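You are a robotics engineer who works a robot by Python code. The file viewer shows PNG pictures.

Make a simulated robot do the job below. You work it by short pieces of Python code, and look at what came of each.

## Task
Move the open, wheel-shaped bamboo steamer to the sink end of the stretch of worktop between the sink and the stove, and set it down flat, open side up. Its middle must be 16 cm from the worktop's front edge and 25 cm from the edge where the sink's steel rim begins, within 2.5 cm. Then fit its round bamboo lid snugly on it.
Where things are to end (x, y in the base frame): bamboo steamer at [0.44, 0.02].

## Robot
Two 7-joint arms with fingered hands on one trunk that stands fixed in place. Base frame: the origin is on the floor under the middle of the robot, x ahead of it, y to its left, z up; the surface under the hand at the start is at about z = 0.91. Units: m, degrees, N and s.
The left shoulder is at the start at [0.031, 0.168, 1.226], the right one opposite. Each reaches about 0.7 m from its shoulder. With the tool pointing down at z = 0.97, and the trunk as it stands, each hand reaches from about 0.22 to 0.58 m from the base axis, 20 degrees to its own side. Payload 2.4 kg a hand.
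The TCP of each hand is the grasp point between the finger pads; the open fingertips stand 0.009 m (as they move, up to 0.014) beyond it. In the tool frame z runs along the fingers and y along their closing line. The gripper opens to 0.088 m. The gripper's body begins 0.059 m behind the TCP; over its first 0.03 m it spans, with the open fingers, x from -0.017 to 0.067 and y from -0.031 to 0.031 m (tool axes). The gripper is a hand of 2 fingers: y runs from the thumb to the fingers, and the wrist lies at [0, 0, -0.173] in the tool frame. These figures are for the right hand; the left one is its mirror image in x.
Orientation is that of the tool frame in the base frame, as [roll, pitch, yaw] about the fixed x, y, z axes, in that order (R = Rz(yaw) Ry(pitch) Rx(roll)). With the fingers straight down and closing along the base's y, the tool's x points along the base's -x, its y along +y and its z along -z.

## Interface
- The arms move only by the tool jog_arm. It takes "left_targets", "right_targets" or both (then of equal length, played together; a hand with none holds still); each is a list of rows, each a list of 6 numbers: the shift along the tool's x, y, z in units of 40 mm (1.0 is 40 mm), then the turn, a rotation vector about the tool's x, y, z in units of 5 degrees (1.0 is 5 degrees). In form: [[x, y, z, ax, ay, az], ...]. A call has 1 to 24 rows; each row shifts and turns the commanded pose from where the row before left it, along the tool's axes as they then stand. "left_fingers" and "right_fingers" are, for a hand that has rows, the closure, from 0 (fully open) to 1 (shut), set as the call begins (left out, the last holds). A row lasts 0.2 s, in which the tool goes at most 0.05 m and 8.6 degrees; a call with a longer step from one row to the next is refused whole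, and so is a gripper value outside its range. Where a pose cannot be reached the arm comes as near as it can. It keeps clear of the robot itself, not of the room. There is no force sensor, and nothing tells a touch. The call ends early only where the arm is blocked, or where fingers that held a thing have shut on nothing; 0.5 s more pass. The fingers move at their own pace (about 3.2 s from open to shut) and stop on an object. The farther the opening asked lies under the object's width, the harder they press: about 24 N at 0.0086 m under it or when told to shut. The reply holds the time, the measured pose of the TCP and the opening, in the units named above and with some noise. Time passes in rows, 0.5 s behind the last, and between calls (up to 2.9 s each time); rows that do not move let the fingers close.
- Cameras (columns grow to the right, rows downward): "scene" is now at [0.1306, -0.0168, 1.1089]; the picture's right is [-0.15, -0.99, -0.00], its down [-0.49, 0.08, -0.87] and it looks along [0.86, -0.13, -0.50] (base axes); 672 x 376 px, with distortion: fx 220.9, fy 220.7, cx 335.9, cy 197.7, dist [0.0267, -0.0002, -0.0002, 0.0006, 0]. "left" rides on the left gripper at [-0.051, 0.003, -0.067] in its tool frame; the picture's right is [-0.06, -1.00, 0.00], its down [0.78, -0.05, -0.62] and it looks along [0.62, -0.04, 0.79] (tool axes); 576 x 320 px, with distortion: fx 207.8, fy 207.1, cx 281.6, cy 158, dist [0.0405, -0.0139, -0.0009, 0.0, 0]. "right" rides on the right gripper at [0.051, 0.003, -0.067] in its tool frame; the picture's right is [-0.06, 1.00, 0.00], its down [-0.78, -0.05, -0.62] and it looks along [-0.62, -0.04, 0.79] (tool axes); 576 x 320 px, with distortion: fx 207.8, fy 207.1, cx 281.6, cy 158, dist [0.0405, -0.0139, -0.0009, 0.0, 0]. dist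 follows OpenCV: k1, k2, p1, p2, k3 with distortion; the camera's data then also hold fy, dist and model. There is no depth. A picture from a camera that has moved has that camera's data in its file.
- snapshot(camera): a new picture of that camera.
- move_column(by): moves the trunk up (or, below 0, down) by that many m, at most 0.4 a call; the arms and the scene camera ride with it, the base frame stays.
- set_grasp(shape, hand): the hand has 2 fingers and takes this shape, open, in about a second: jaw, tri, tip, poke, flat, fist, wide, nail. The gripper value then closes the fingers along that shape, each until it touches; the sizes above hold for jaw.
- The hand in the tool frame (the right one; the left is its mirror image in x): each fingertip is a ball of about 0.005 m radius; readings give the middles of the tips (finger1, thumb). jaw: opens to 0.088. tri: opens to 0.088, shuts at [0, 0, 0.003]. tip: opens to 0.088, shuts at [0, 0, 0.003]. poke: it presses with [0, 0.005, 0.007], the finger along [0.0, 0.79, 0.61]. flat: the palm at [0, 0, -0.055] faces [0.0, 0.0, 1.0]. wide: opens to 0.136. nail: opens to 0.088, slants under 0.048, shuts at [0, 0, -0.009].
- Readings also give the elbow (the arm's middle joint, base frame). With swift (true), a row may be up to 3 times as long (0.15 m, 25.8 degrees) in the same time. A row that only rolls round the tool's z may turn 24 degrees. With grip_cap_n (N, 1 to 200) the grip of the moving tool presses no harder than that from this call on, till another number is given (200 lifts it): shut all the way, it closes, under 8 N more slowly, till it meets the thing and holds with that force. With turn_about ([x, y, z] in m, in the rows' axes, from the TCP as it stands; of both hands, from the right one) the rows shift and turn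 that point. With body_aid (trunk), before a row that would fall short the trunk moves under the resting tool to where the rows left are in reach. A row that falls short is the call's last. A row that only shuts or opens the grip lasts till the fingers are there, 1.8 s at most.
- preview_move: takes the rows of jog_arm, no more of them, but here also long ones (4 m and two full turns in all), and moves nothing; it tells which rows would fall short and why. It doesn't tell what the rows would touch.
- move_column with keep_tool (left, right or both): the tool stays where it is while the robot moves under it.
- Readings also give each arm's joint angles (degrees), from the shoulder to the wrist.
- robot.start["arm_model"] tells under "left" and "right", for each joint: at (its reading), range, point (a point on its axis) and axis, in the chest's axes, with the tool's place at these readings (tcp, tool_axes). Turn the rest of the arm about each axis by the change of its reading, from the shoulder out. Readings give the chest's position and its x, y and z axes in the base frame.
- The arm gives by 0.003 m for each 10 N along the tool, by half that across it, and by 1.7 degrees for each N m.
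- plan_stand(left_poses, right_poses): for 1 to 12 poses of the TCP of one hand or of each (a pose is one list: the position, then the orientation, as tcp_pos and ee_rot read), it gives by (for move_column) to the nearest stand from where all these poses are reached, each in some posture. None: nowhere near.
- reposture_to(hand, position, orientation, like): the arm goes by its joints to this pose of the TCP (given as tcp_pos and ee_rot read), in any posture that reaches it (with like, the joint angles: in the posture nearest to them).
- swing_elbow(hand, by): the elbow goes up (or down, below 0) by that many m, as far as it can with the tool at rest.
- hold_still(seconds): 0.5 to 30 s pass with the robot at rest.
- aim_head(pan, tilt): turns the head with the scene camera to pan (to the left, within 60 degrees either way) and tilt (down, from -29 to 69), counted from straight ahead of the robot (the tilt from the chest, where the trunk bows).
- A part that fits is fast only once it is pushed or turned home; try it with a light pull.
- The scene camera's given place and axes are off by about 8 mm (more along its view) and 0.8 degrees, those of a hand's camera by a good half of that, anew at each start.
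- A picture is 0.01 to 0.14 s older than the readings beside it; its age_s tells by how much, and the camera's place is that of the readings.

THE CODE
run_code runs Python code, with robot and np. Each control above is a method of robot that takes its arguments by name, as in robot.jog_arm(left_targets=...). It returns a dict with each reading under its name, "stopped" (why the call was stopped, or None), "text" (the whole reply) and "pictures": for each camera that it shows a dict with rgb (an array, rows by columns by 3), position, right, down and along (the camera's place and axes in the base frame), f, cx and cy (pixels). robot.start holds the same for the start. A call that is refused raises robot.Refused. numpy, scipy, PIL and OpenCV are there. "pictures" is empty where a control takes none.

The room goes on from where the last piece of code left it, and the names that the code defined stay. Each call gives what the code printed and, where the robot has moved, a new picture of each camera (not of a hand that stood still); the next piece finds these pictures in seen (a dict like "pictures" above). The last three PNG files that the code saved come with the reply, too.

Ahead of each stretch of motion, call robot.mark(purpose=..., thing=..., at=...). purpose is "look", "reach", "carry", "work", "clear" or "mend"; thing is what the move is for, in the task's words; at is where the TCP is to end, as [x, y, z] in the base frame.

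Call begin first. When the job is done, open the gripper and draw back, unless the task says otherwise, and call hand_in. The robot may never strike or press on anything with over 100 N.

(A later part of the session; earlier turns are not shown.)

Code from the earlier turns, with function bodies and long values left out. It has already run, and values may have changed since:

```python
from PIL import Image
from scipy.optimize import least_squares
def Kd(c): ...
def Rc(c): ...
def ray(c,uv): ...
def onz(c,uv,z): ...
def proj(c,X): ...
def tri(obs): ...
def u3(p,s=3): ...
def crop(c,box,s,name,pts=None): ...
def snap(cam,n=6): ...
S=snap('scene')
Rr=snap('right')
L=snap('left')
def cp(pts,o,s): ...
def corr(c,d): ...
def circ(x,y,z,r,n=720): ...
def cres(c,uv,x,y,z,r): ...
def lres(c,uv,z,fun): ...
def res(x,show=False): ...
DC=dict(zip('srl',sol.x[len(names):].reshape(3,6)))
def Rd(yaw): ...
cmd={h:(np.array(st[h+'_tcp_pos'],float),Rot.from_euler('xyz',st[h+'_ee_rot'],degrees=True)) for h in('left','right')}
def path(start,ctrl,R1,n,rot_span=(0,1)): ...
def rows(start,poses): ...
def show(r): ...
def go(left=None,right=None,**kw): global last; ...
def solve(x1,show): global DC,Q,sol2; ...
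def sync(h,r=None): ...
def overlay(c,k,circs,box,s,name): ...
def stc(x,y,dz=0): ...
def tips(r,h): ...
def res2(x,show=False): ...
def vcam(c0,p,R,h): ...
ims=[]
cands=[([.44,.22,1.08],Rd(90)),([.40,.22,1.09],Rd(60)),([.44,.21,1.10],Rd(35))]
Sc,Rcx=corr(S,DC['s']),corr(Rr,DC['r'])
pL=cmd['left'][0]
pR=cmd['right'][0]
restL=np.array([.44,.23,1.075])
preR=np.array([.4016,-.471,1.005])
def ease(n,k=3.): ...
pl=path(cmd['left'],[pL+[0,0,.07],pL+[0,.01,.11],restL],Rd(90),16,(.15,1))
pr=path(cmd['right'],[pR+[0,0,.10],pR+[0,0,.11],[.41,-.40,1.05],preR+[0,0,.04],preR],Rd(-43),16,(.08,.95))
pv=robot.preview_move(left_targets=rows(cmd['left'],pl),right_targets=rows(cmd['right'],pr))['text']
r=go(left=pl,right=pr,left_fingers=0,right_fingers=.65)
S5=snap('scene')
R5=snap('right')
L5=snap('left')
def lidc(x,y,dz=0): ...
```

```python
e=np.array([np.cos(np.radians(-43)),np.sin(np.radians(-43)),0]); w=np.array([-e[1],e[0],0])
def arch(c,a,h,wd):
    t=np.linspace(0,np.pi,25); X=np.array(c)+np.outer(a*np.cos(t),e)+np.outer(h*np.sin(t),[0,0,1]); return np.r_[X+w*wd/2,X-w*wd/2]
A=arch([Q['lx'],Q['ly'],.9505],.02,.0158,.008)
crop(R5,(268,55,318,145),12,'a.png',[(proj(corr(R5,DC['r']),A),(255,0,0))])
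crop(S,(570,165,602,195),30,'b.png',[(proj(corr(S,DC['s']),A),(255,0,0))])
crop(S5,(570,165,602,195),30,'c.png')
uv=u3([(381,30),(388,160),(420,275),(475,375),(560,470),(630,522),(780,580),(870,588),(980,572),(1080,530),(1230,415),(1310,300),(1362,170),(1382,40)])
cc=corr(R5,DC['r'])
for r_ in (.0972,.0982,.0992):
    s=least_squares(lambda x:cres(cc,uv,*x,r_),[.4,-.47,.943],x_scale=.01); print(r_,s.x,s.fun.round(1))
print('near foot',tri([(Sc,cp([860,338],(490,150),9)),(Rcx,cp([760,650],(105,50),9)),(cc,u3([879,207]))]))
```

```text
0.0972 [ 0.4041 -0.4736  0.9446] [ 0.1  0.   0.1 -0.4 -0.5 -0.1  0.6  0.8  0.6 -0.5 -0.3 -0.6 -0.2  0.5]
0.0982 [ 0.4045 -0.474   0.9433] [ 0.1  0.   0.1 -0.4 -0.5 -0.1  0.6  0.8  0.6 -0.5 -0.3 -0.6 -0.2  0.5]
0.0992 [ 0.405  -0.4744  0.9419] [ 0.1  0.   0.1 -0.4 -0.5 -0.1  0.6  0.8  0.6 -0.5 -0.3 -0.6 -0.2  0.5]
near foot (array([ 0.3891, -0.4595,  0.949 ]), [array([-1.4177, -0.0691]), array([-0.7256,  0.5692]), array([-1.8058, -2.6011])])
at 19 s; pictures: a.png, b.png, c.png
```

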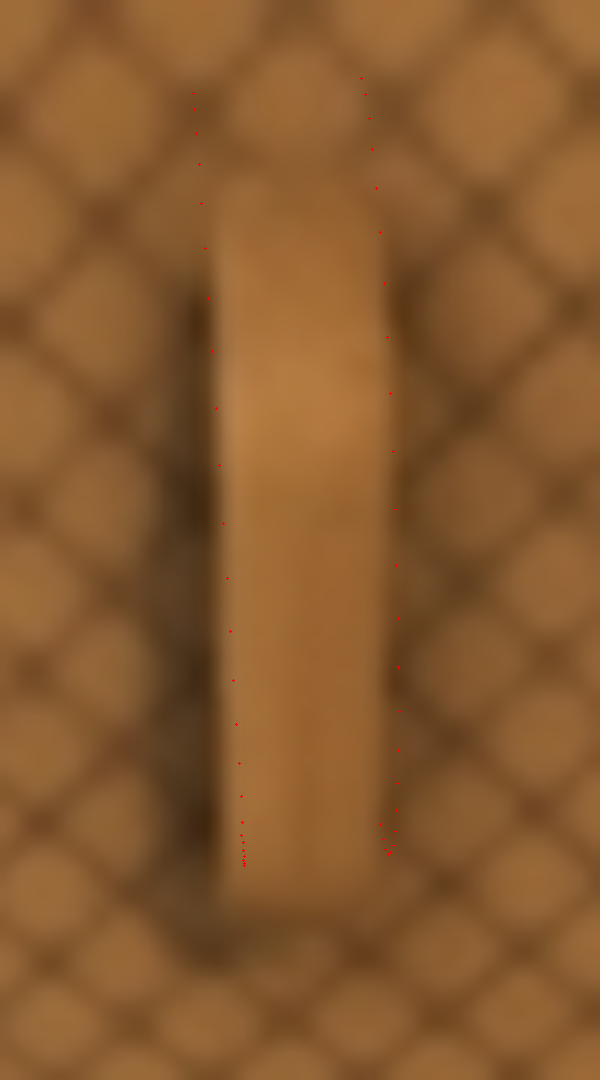

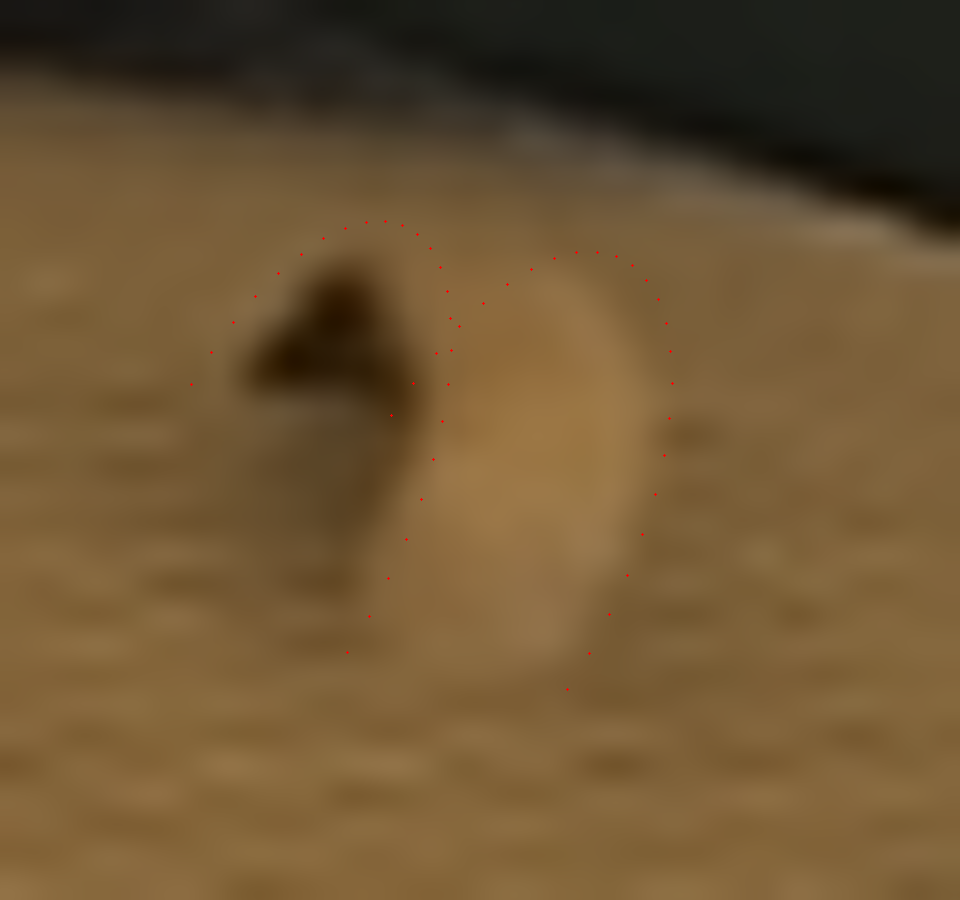

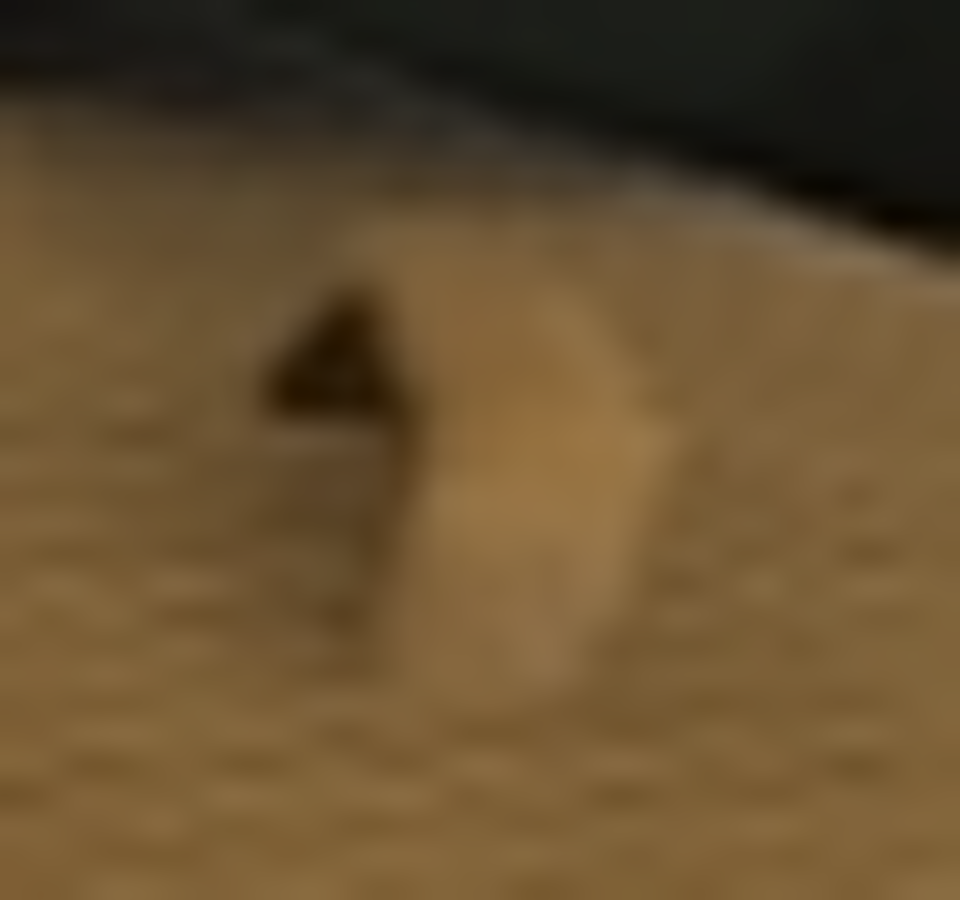

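```python
for z in (.963,.965,.967):
    X=onz(cc,cp([(305,470),(303,912)],(268,55),12),z); print(z,X.mean(0),np.linalg.norm(X[0]-X[1]))
sync('right')
GLid=np.array([.4038,-.4735,.9665])
cmd['right']=(cmd['right'][0],Rd(-43))
r=go(right=path(cmd['right'],[GLid+[0,0,.015],GLid],Rd(-43),4),right_fingers=.78); r6=r
S6=snap('scene');R6=snap('right')
crop(R6,(230,70,370,200),8,'a.png');crop(S6,(560,155,615,195),24,'b.png');overlay(R6,'r',lidc(.404,-.4736),(0,0,576,320),3,'c.png')
```

```text
0.963 [ 0.4055 -0.4757  0.963 ] 0.02418869473152474
0.965 [ 0.4047 -0.475   0.965 ] 0.02376783535256951
0.967 [ 0.4039 -0.4744  0.967 ] 0.023346975973614313
stopped None clock 20.1
left [0.4412, 0.229, 1.0767] [180.0, 0.1, -90.1] gap 0.0877 cmd [0.44  0.23  1.075] 
   q [93.1, 50.7, -85.8, 88.3, -89.9, 94.6, 37.5] elbow [0.2232, 0.3614, 1.2304] tips [[-0.0004, 0.0488, 0.0037], [-0.0002, -0.0496, 0.0029]]
right [0.4034, -0.4724, 0.9684] [179.9, 0.4, 136.9] gap 0.0198 cmd [ 0.4038 -0.4735  0.9665] 
   q [68.1, 65.3, -70.3, 56.8, 83.1, -81.8, -56.6] elbow [0.1567, -0.4043, 1.1778] tips [[0.0003, 0.0153, 0.0026], [0.0002, -0.0146, 0.0034]]
chest [0.0151, -0.0014, 1.2274]
at 20 s; pictures: scene, right, a.png, b.png, c.png
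```

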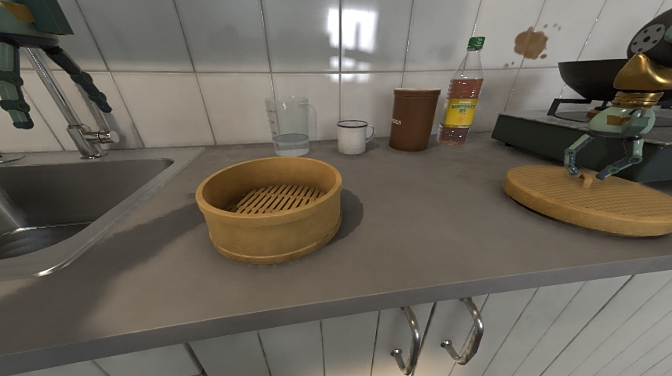

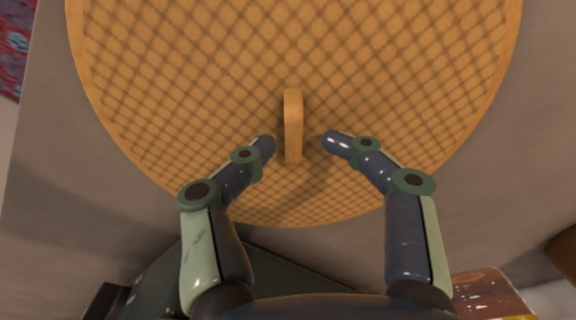

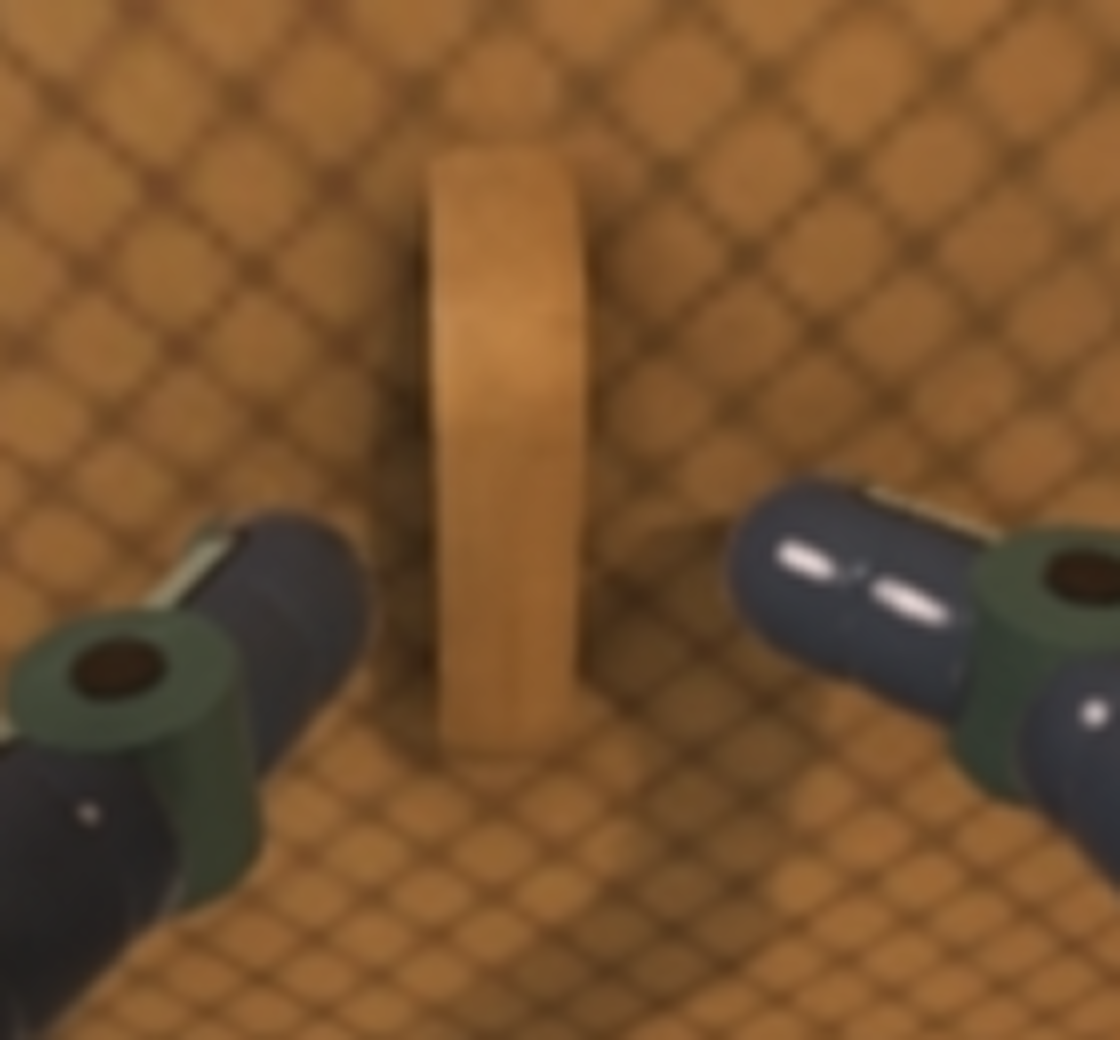

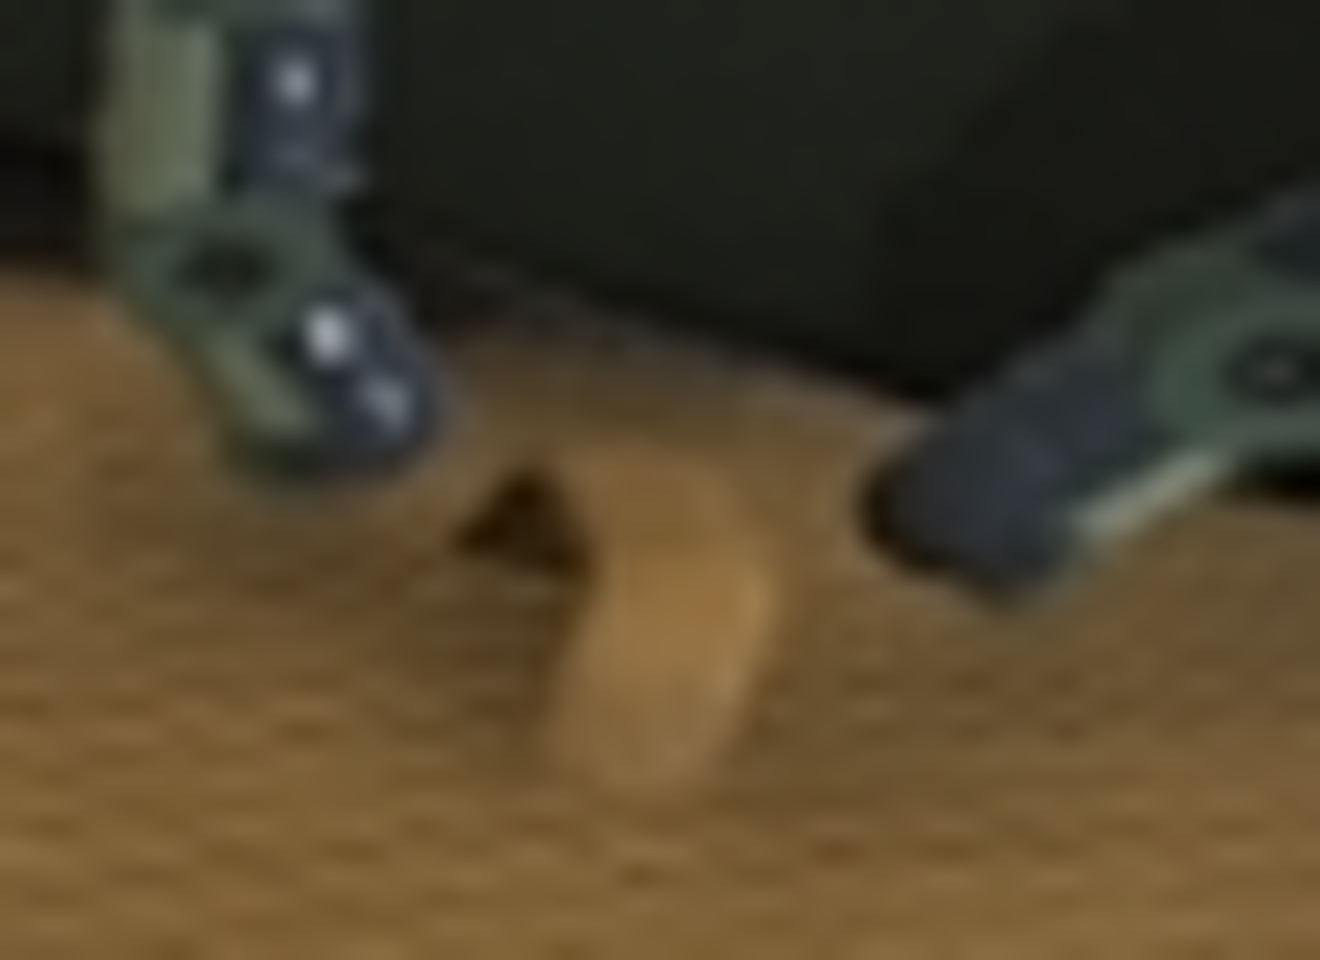

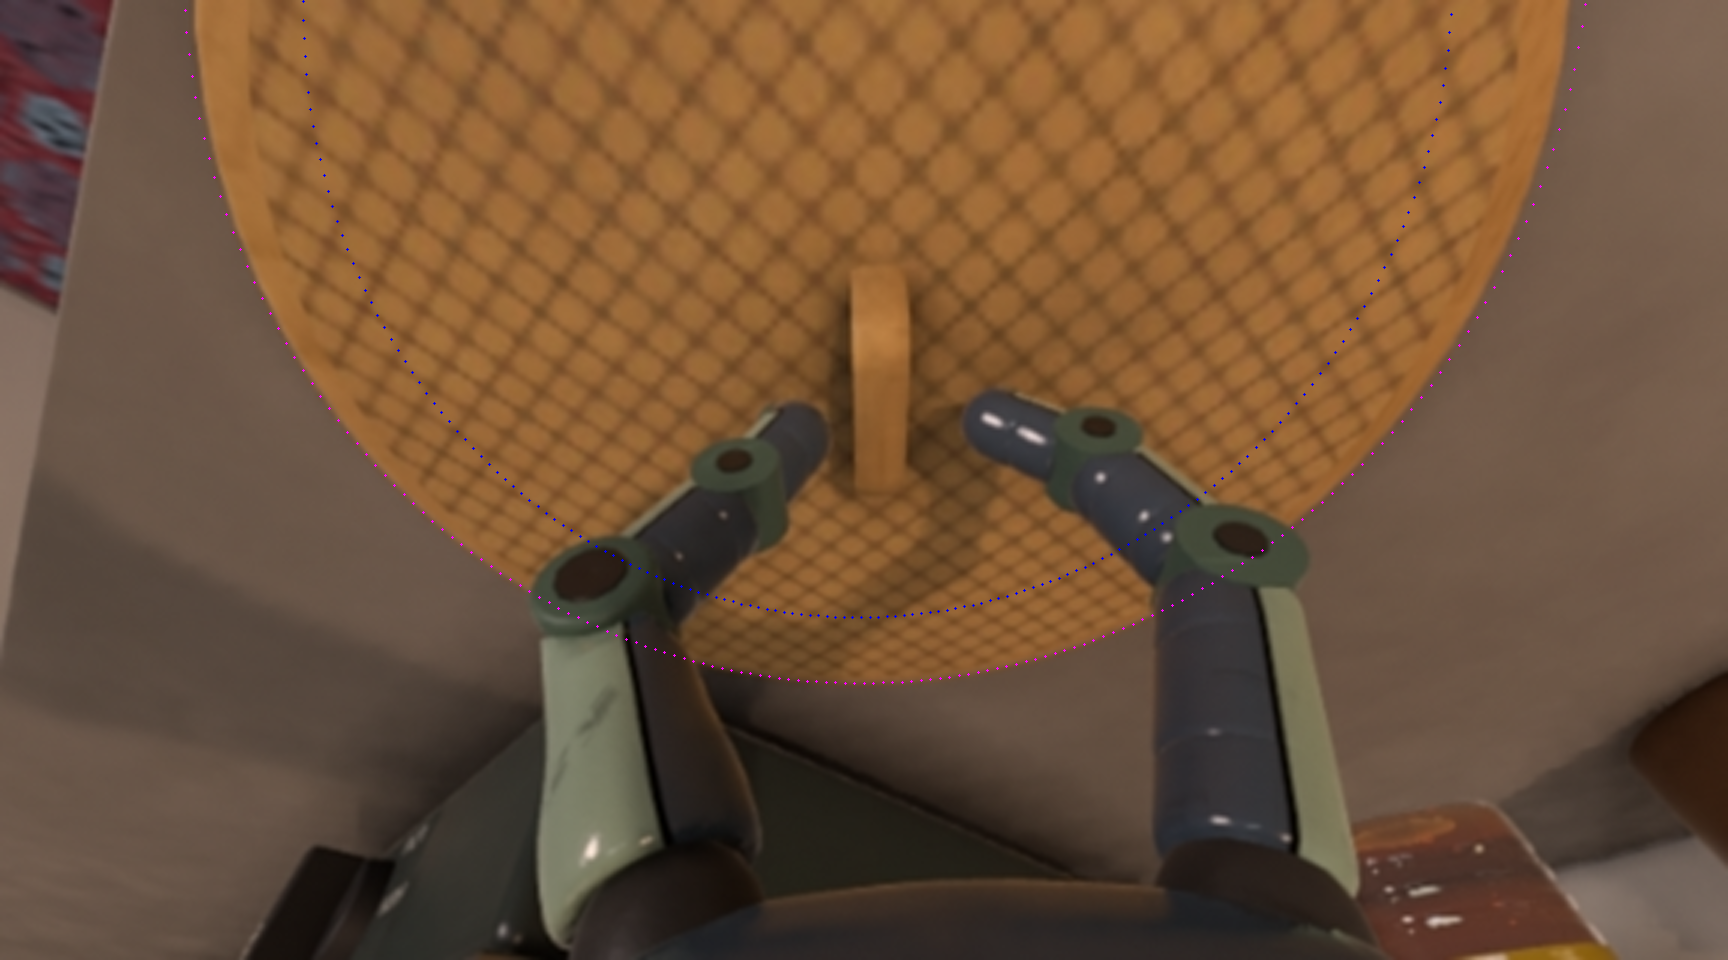

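```python
s6,c6=corr(S6,DC['s']),corr(R6,DC['r'])
f=lambda a,b: tri([(s6,cp(a,(560,155),24)),(c6,cp(b,(230,70),8))])
t1=f((345,405),(820,570)); t2=f((985,510),(283,603)); n_=f((690,548),(512,420)); f_=f((620,440),(508,758)); ft=f((640,795),(502,148))
for t in(t1,t2,n_,f_,ft): print(t)
print('tips read',tips(r6,'right'))
d=(n_[0]+f_[0])/2-(t1[0]+t2[0])/2; print(d,d@e,d@w)
print('two hand views',tri([(cc,cp((305,470),(268,55),12)),(c6,cp((512,420),(230,70),8))]),tri([(cc,cp((303,912),(268,55),12)),(c6,cp((508,758),(230,70),8))]))
uv=u3([(194,10),(208,130),(250,260),(320,385),(420,500),(520,585),(750,672),(870,684),(1000,670),(1130,625),(1300,500),(1420,360),(1510,200),(1566,20)])
for r_ in (.0972,.0982):
    s=least_squares(lambda x:cres(c6,uv,*x,r_),[.4,-.47,.943],x_scale=.01); print(r_,s.x,s.fun.round(1))
```

```text
(array([ 0.4142, -0.4616,  0.9661]), [array([-0.0423, -0.0329]), array([-0.0707, -0.0378])])
(array([ 0.3939, -0.4832,  0.9655]), [array([-0.4432, -0.1389]), array([-1.0162, -0.2735])])
(array([ 0.3968, -0.4675,  0.9627]), [array([-0.1492, -0.07  ]), array([-0.3452, -0.1261])])
(array([ 0.4137, -0.4849,  0.9618]), [array([-0.1189, -0.0667]), array([-0.2462, -0.1103])])
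(array([ 0.3892, -0.4611,  0.9493]), [array([-1.068 , -0.4148]), array([-2.6958, -0.9106])])
tips read [[ 0.4137 -0.461   0.9658]
 [ 0.3933 -0.4829  0.965 ]]
[ 0.0012 -0.0038 -0.0035] 0.003453763678459034 -0.0019597828989086786
two hand views (array([ 0.3967, -0.4671,  0.9634]), [array([-0.3967,  0.0165]), array([ 0.5078, -0.0048])]) (array([ 0.415 , -0.4856,  0.9603]), [array([-0.4457,  0.0117]), array([0.5516, 0.0068])])
0.0972 [ 0.4036 -0.4747  0.9427] [-0.1  0.3 -0.1 -0.8 -1.4  0.8  0.6  1.6  2.3  2.  -2.1 -3.2 -1.4  2.7]
0.0982 [ 0.404  -0.4751  0.9417] [-0.1  0.3 -0.1 -0.8 -1.4  0.8  0.6  1.6  2.3  2.  -2.1 -3.2 -1.4  2.7]
at 20 s; pictures: none, as the robot has not moved
```

```python
cmd['right']=(np.array(r6['right_tcp_pos']),Rd(-43))
g=cmd['right'][0]+.0028*e-.0025*w+[0,0,-.0048]
r=go(right=[(g,Rd(-43))])
print(np.array(r['right_tcp_pos'])-g)
r=go(right=[cmd['right']],right_fingers=1,grip_cap_n=15); r7=r
S7=snap('scene');R7=snap('right')
crop(R7,(230,70,370,200),6,'a.png');crop(S7,(490,130,672,250),7,'b.png')
```

```text
stopped None clock 20.5
left [0.4413, 0.229, 1.0766] [180.0, 0.1, -90.1] gap 0.0877 cmd [0.44  0.23  1.075] 
   q [93.1, 50.7, -85.8, 88.3, -89.9, 94.6, 37.5] elbow [0.2232, 0.3614, 1.2304] tips [[-0.0004, 0.0488, 0.0037], [-0.0002, -0.0496, 0.0029]]
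right [0.4028, -0.4763, 0.9642] [179.9, 0.3, 136.8] gap 0.0198 cmd [ 0.4037 -0.4761  0.9636] 
   q [67.8, 64.7, -70.2, 55.0, 83.1, -81.3, -57.9] elbow [0.1606, -0.3979, 1.1777] tips [[0.0003, 0.0153, 0.0026], [0.0002, -0.0146, 0.0034]]
chest [0.0152, -0.0014, 1.2273]
[-0.0009 -0.0002  0.0006]
stopped None clock 22.0
left [0.4409, 0.2301, 1.0758] [180.0, 0.1, -90.1] gap 0.0877 cmd [0.44  0.23  1.075] 
   q [93.1, 50.7, -85.9, 88.2, -90.0, 94.5, 37.5] elbow [0.2232, 0.3614, 1.2304] tips [[-0.0004, 0.0488, 0.0037], [-0.0002, -0.0496, 0.0029]]
right [0.4028, -0.476, 0.9648] [179.7, 0.5, 136.8] gap 0.0056 cmd [ 0.4037 -0.4761  0.9636] 
   q [68.0, 64.8, -70.2, 55.1, 83.1, -81.4, -57.8] elbow [0.1614, -0.4004, 1.1768] tips [[0.0, 0.0025, 0.0008], [0.0003, -0.0033, -0.0004]]
chest [0.0158, 0.0003, 1.2275]
at 22 s; pictures: scene, right, a.png, b.png
```

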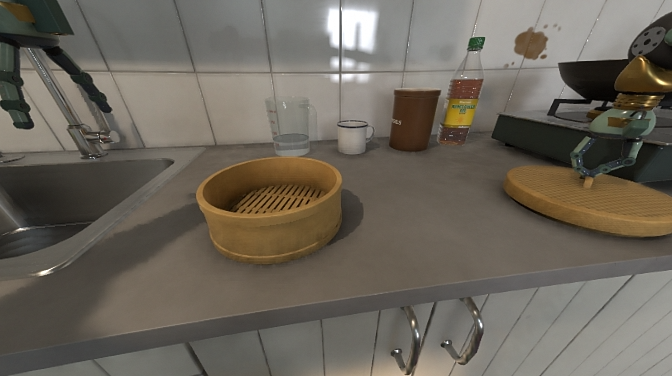

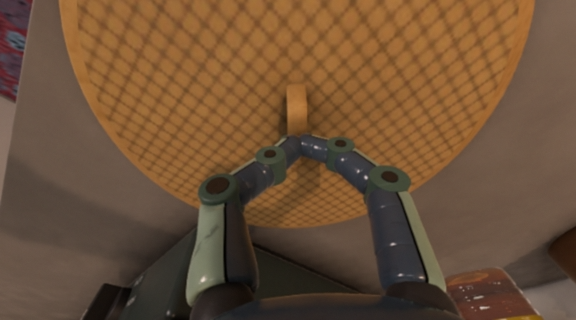

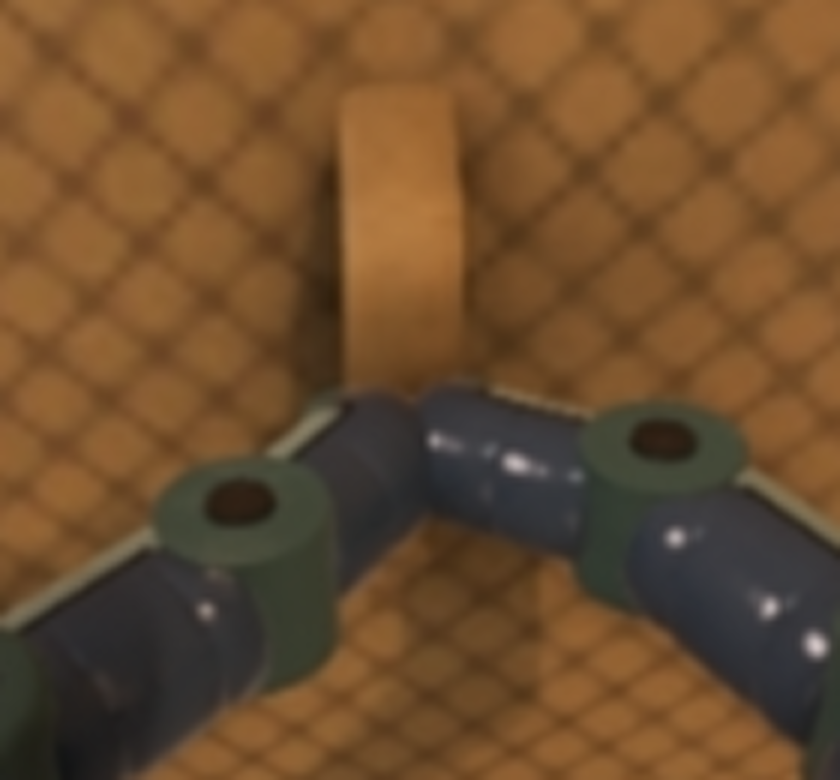

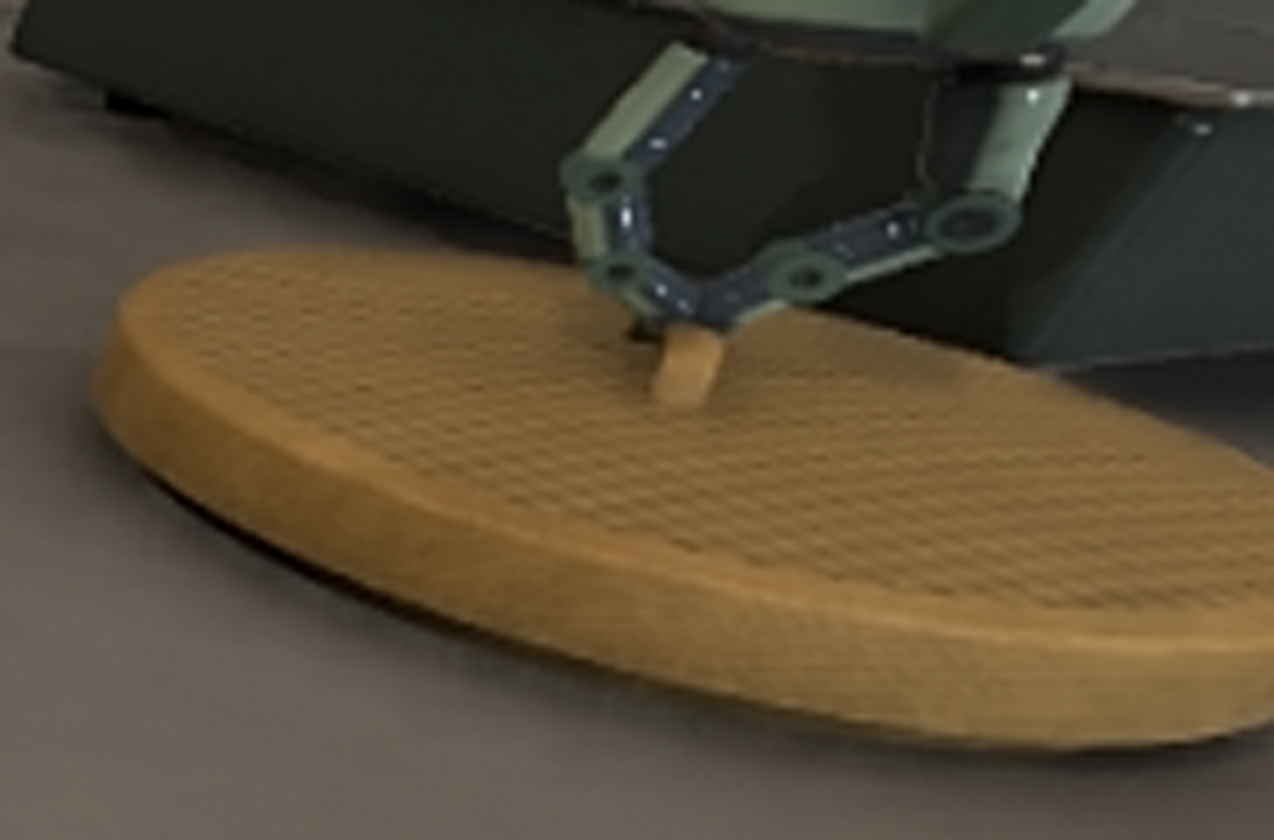

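```python
g2=g+[0,0,-.0057]+.0005*e
robot.mark(purpose='mend',thing='bamboo lid',at=g2.tolist())
r=go(right=[(g,Rd(-43))],right_fingers=.8)
assert r['right_fingertips'][0][1]-r['right_fingertips'][1][1]>.022
r=go(right=[(g2,Rd(-43))])
S8a=snap('scene',3)
r=go(right=[cmd['right']],right_fingers=1,grip_cap_n=12); r8=r
S8=snap('scene');R8=snap('right')
crop(R8,(230,70,370,200),6,'a.png');crop(S8,(490,130,672,250),7,'b.png');crop(S8a,(560,155,615,195),16,'c.png')
```

```text
stopped None clock 23.2
left [0.4415, 0.229, 1.077] [180.0, 0.1, -90.1] gap 0.0877 cmd [0.44  0.23  1.075] 
   q [93.1, 50.7, -85.8, 88.3, -89.9, 94.6, 37.5] elbow [0.2232, 0.3614, 1.2304] tips [[-0.0004, 0.0488, 0.0037], [-0.0002, -0.0496, 0.0029]]
right [0.4016, -0.4756, 0.9645] [179.8, 0.3, 136.9] gap 0.0157 cmd [ 0.4037 -0.4761  0.9636] 
   q [67.8, 64.7, -70.3, 55.1, 83.1, -81.3, -57.8] elbow [0.1582, -0.3999, 1.1766] tips [[-0.0001, 0.0153, 0.0037], [0.0001, -0.0149, 0.0035]]
chest [0.0145, -0.0014, 1.2258]
stopped None clock 23.6
left [0.4414, 0.2291, 1.0771] [180.0, 0.1, -90.1] gap 0.0877 cmd [0.44  0.23  1.075] 
   q [93.1, 50.7, -85.8, 88.3, -89.9, 94.6, 37.5] elbow [0.2232, 0.3614, 1.2304] tips [[-0.0004, 0.0488, 0.0037], [-0.0002, -0.0496, 0.0029]]
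right [0.403, -0.4768, 0.9591] [179.7, 0.4, 136.8] gap 0.0162 cmd [ 0.4041 -0.4765  0.9579] 
   q [67.3, 64.2, -70.2, 54.3, 83.1, -80.6, -58.1] elbow [0.1617, -0.4001, 1.1748] tips [[0.0004, 0.0143, 0.0043], [0.0005, -0.0145, 0.0032]]
chest [0.0144, -0.0014, 1.2259]
stopped None clock 24.8
left [0.4416, 0.229, 1.0769] [180.0, 0.1, -90.1] gap 0.0877 cmd [0.44  0.23  1.075] 
   q [93.1, 50.7, -85.9, 88.2, -90.0, 94.6, 37.5] elbow [0.2232, 0.3614, 1.2304] tips [[-0.0004, 0.0488, 0.0037], [-0.0002, -0.0496, 0.0029]]
right [0.4023, -0.4757, 0.9589] [-180.0, 0.3, 136.9] gap 0.0011 cmd [ 0.4041 -0.4765  0.9579] 
   q [67.3, 64.0, -70.3, 54.1, 83.0, -80.6, -58.2] elbow [0.1627, -0.3992, 1.1749] tips [[0.0002, 0.0053, 0.0019], [0.0002, -0.0051, 0.0018]]
chest [0.0143, -0.0015, 1.2258]
at 25 s; pictures: scene, right, a.png, b.png, c.png
```

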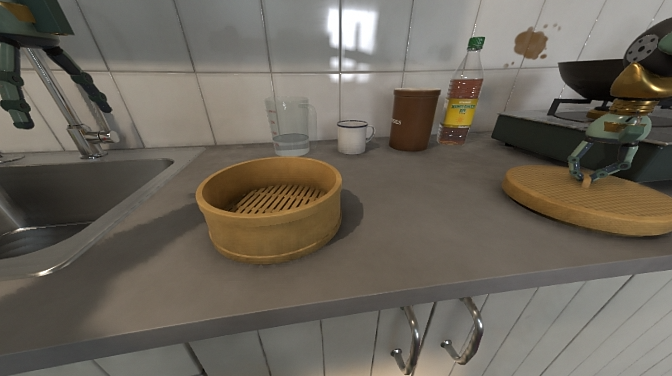

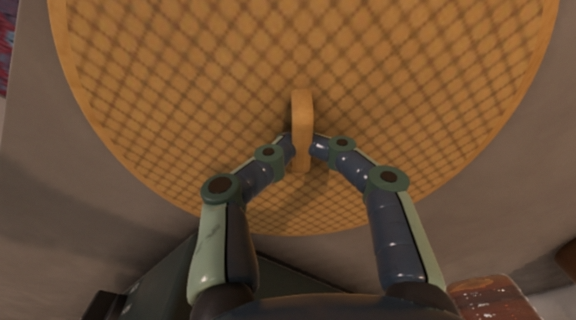

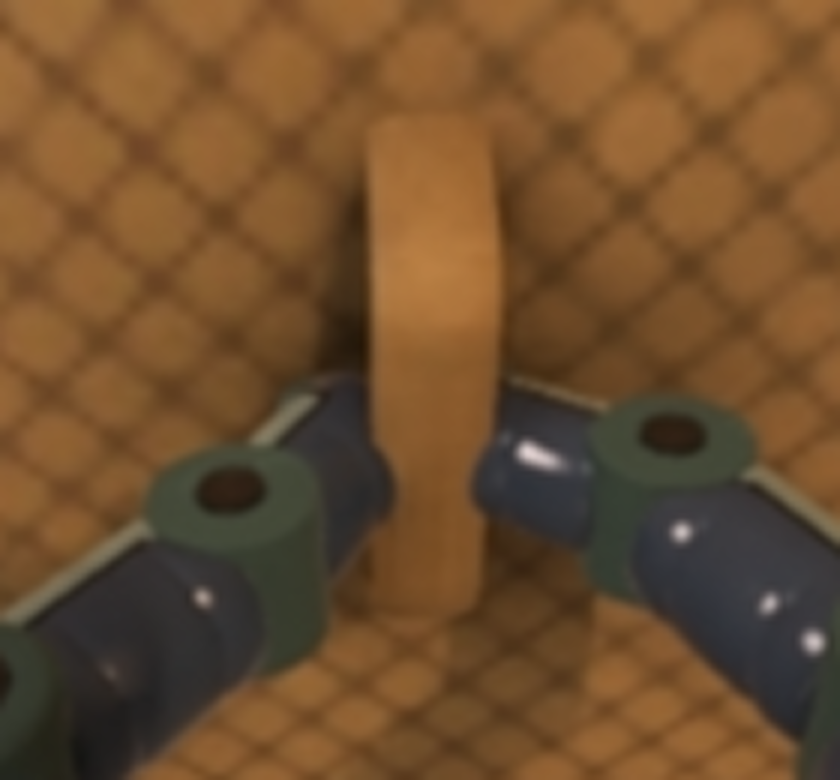

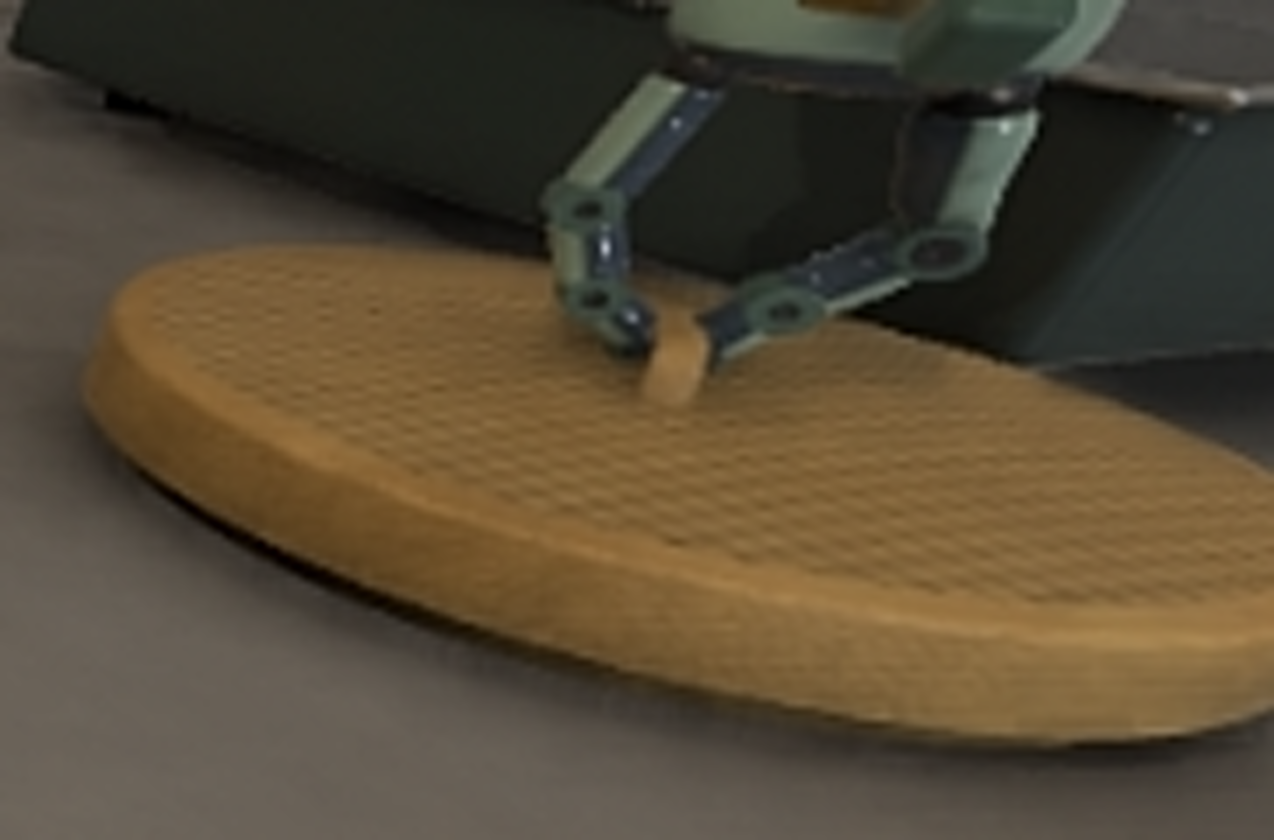

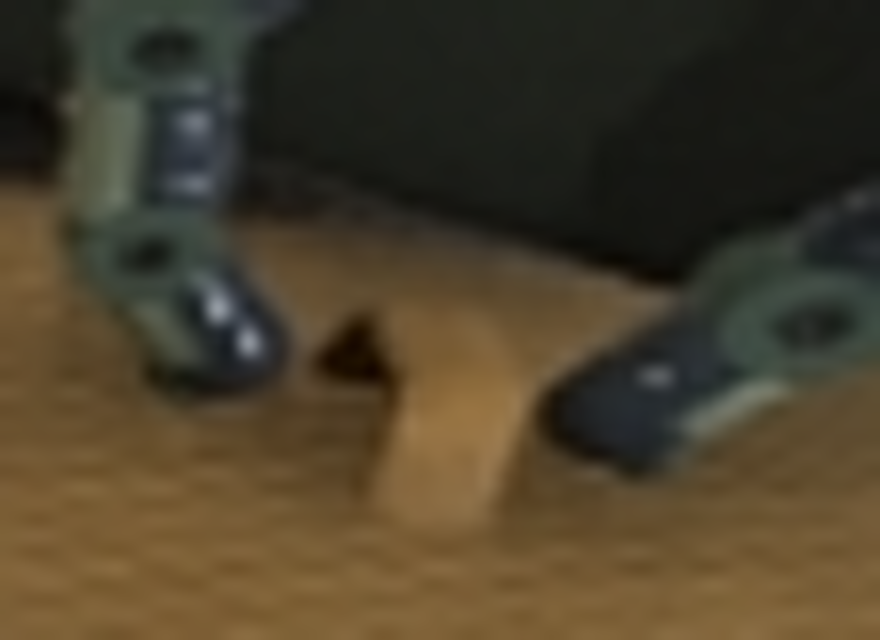

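```python
p0=cmd['right'][0]; p1=np.array([.408,-.44,1.04]); hov=np.array([.4385,.026,1.052])
pa=path(cmd['right'],[p0+[0,0,.06],p1],Rd(-43),7)
pb=path(pa[-1],[[.415,-.37,1.08],[.435,-.03,1.075],hov],Rd(-43),17)
pv=robot.preview_move(right_targets=rows(cmd['right'],pa+pb))['text']; print(pv)
assert 'every row is in reach' in pv
robot.mark(purpose='carry',thing='bamboo lid',at=[.4385,.026,1.021])
r=go(right=pa)
S9=snap('scene');R9=snap('right')
def lidfit_circs(r,off=(0,0)):
    p=np.array(r['right_tcp_pos']); return lidc(p[0]+off[0],p[1]+off[1],p[2]-.959)
overlay(S9,'s',lidfit_circs(r),(470,70,672,220),6,'a.png');overlay(R9,'r',lidfit_circs(r),(0,0,576,320),2,'b.png')
```

```text
every row is in reach
right fingertips at the last pose, as now bent (base frame): [[0.443, 0.029, 1.047], [0.437, 0.021, 1.048]]
stopped None clock 26.6
left [0.4415, 0.2289, 1.077] [180.0, 0.2, -90.1] gap 0.0877 cmd [0.44  0.23  1.075] 
   q [93.1, 50.7, -85.8, 88.3, -89.9, 94.6, 37.5] elbow [0.2232, 0.3614, 1.2304] tips [[-0.0004, 0.0488, 0.0037], [-0.0002, -0.0496, 0.0029]]
right [0.4078, -0.4404, 1.0398] [179.8, 0.3, 136.8] gap 0.0011 cmd [ 0.408 -0.44   1.04 ] 
   q [75.3, 68.1, -66.9, 69.2, 81.4, -93.8, -47.4] elbow [0.1551, -0.4091, 1.2011] tips [[-0.0001, 0.0042, 0.0026], [0.0002, -0.0051, 0.0018]]
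chest [0.0146, -0.0015, 1.2258]
at 27 s; pictures: scene, right, a.png, b.png
```

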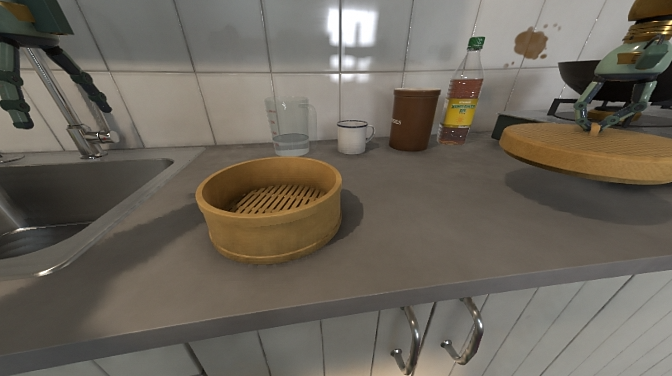

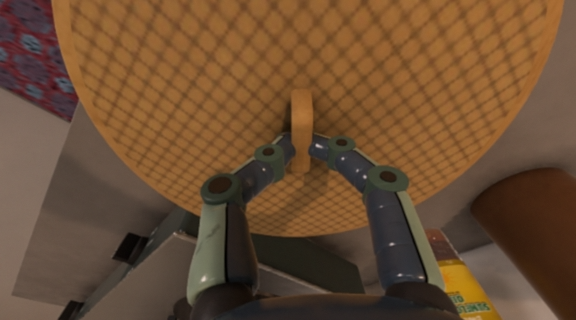

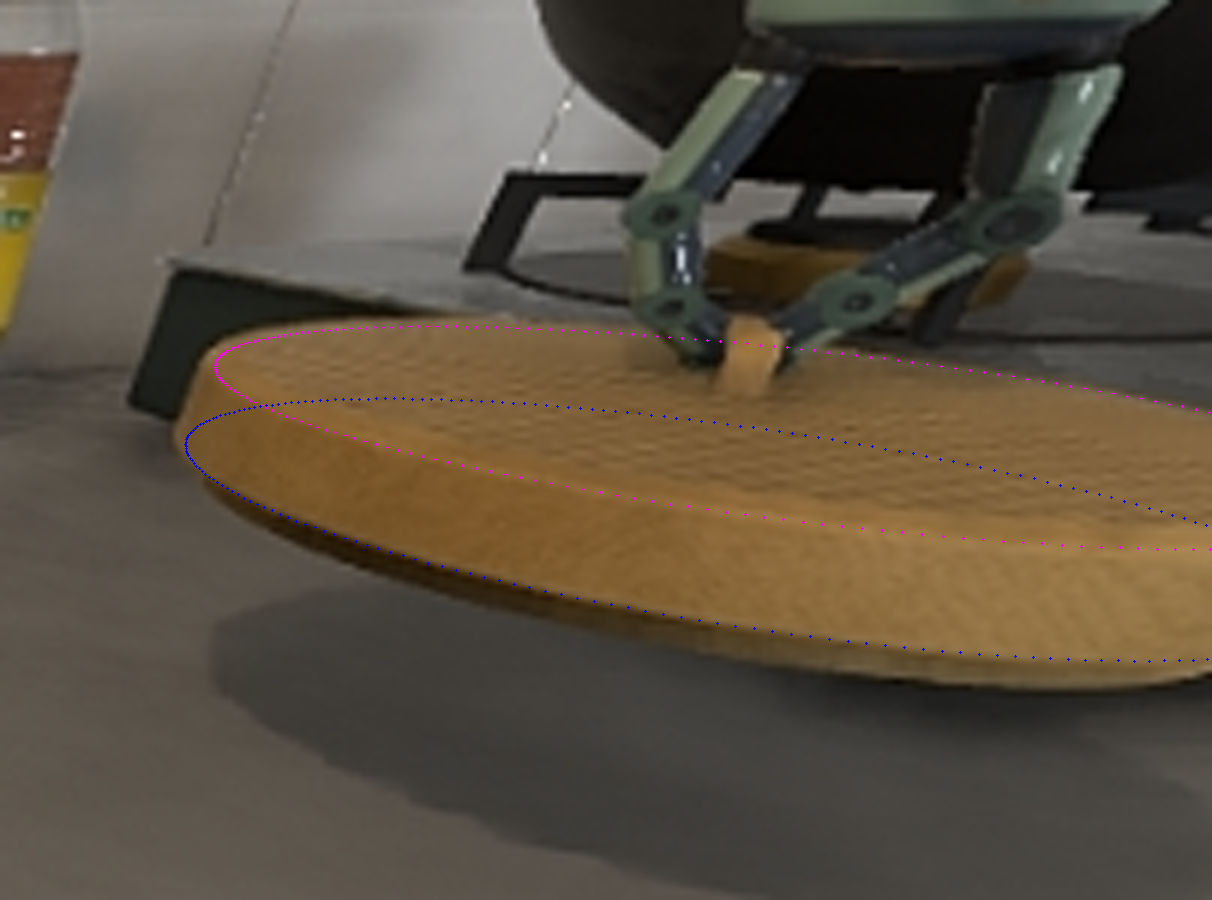

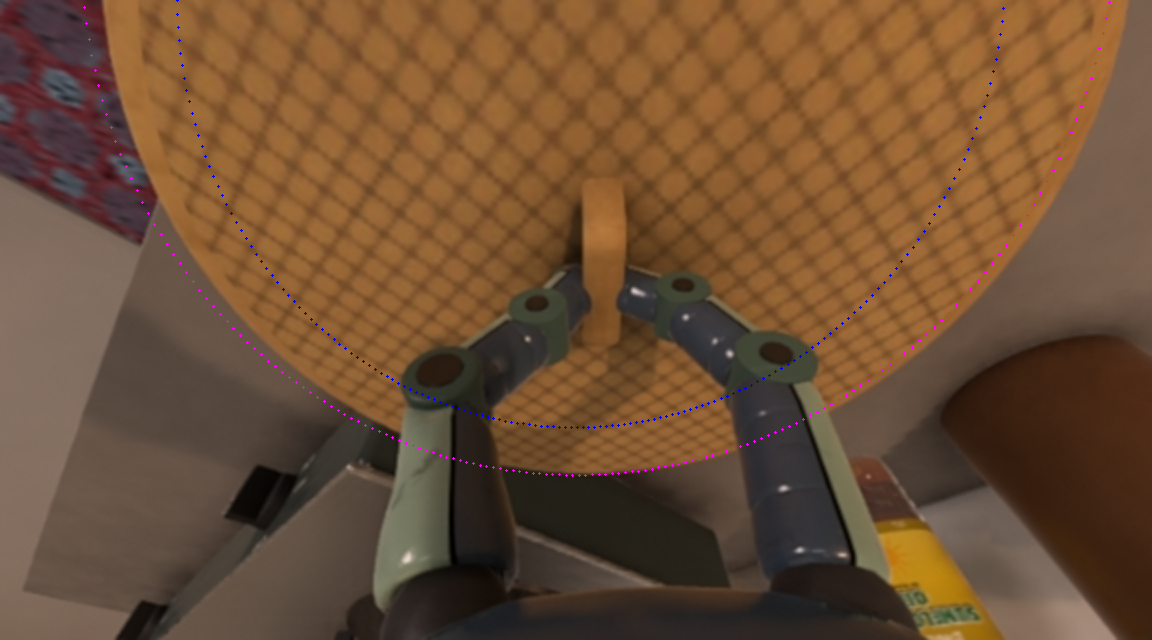

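```python
L9=snap('left')
r=go(right=pb); r10=r
S10=snap('scene');R10=snap('right');L10=snap('left')
crop(S10,(170,90,370,275),7,'a.png');crop(L10,(165,125,365,300),7,'b.png');crop(R10,(0,0,576,320),3,'c.png')
```

```text
stopped None clock 30.5
left [0.4421, 0.2322, 1.0763] [180.0, 0.1, -90.1] gap 0.0877 cmd [0.44  0.23  1.075] 
   q [93.1, 50.8, -85.8, 88.5, -89.9, 94.6, 37.7] elbow [0.2232, 0.3614, 1.2304] tips [[-0.0004, 0.0488, 0.0037], [-0.0002, -0.0496, 0.0029]]
right [0.4387, 0.0269, 1.05] [179.9, 0.3, 136.8] gap 0.0011 cmd [0.4385 0.026  1.052 ] 
   q [82.2, 8.5, -74.5, 74.5, 75.7, -100.3, 16.4] elbow [0.2978, -0.1824, 1.1863] tips [[-0.0001, 0.0042, 0.0026], [0.0002, -0.0051, 0.0018]]
chest [0.0158, 0.0014, 1.2274]
at 30 s; pictures: scene, right, a.png, b.png, c.png
```

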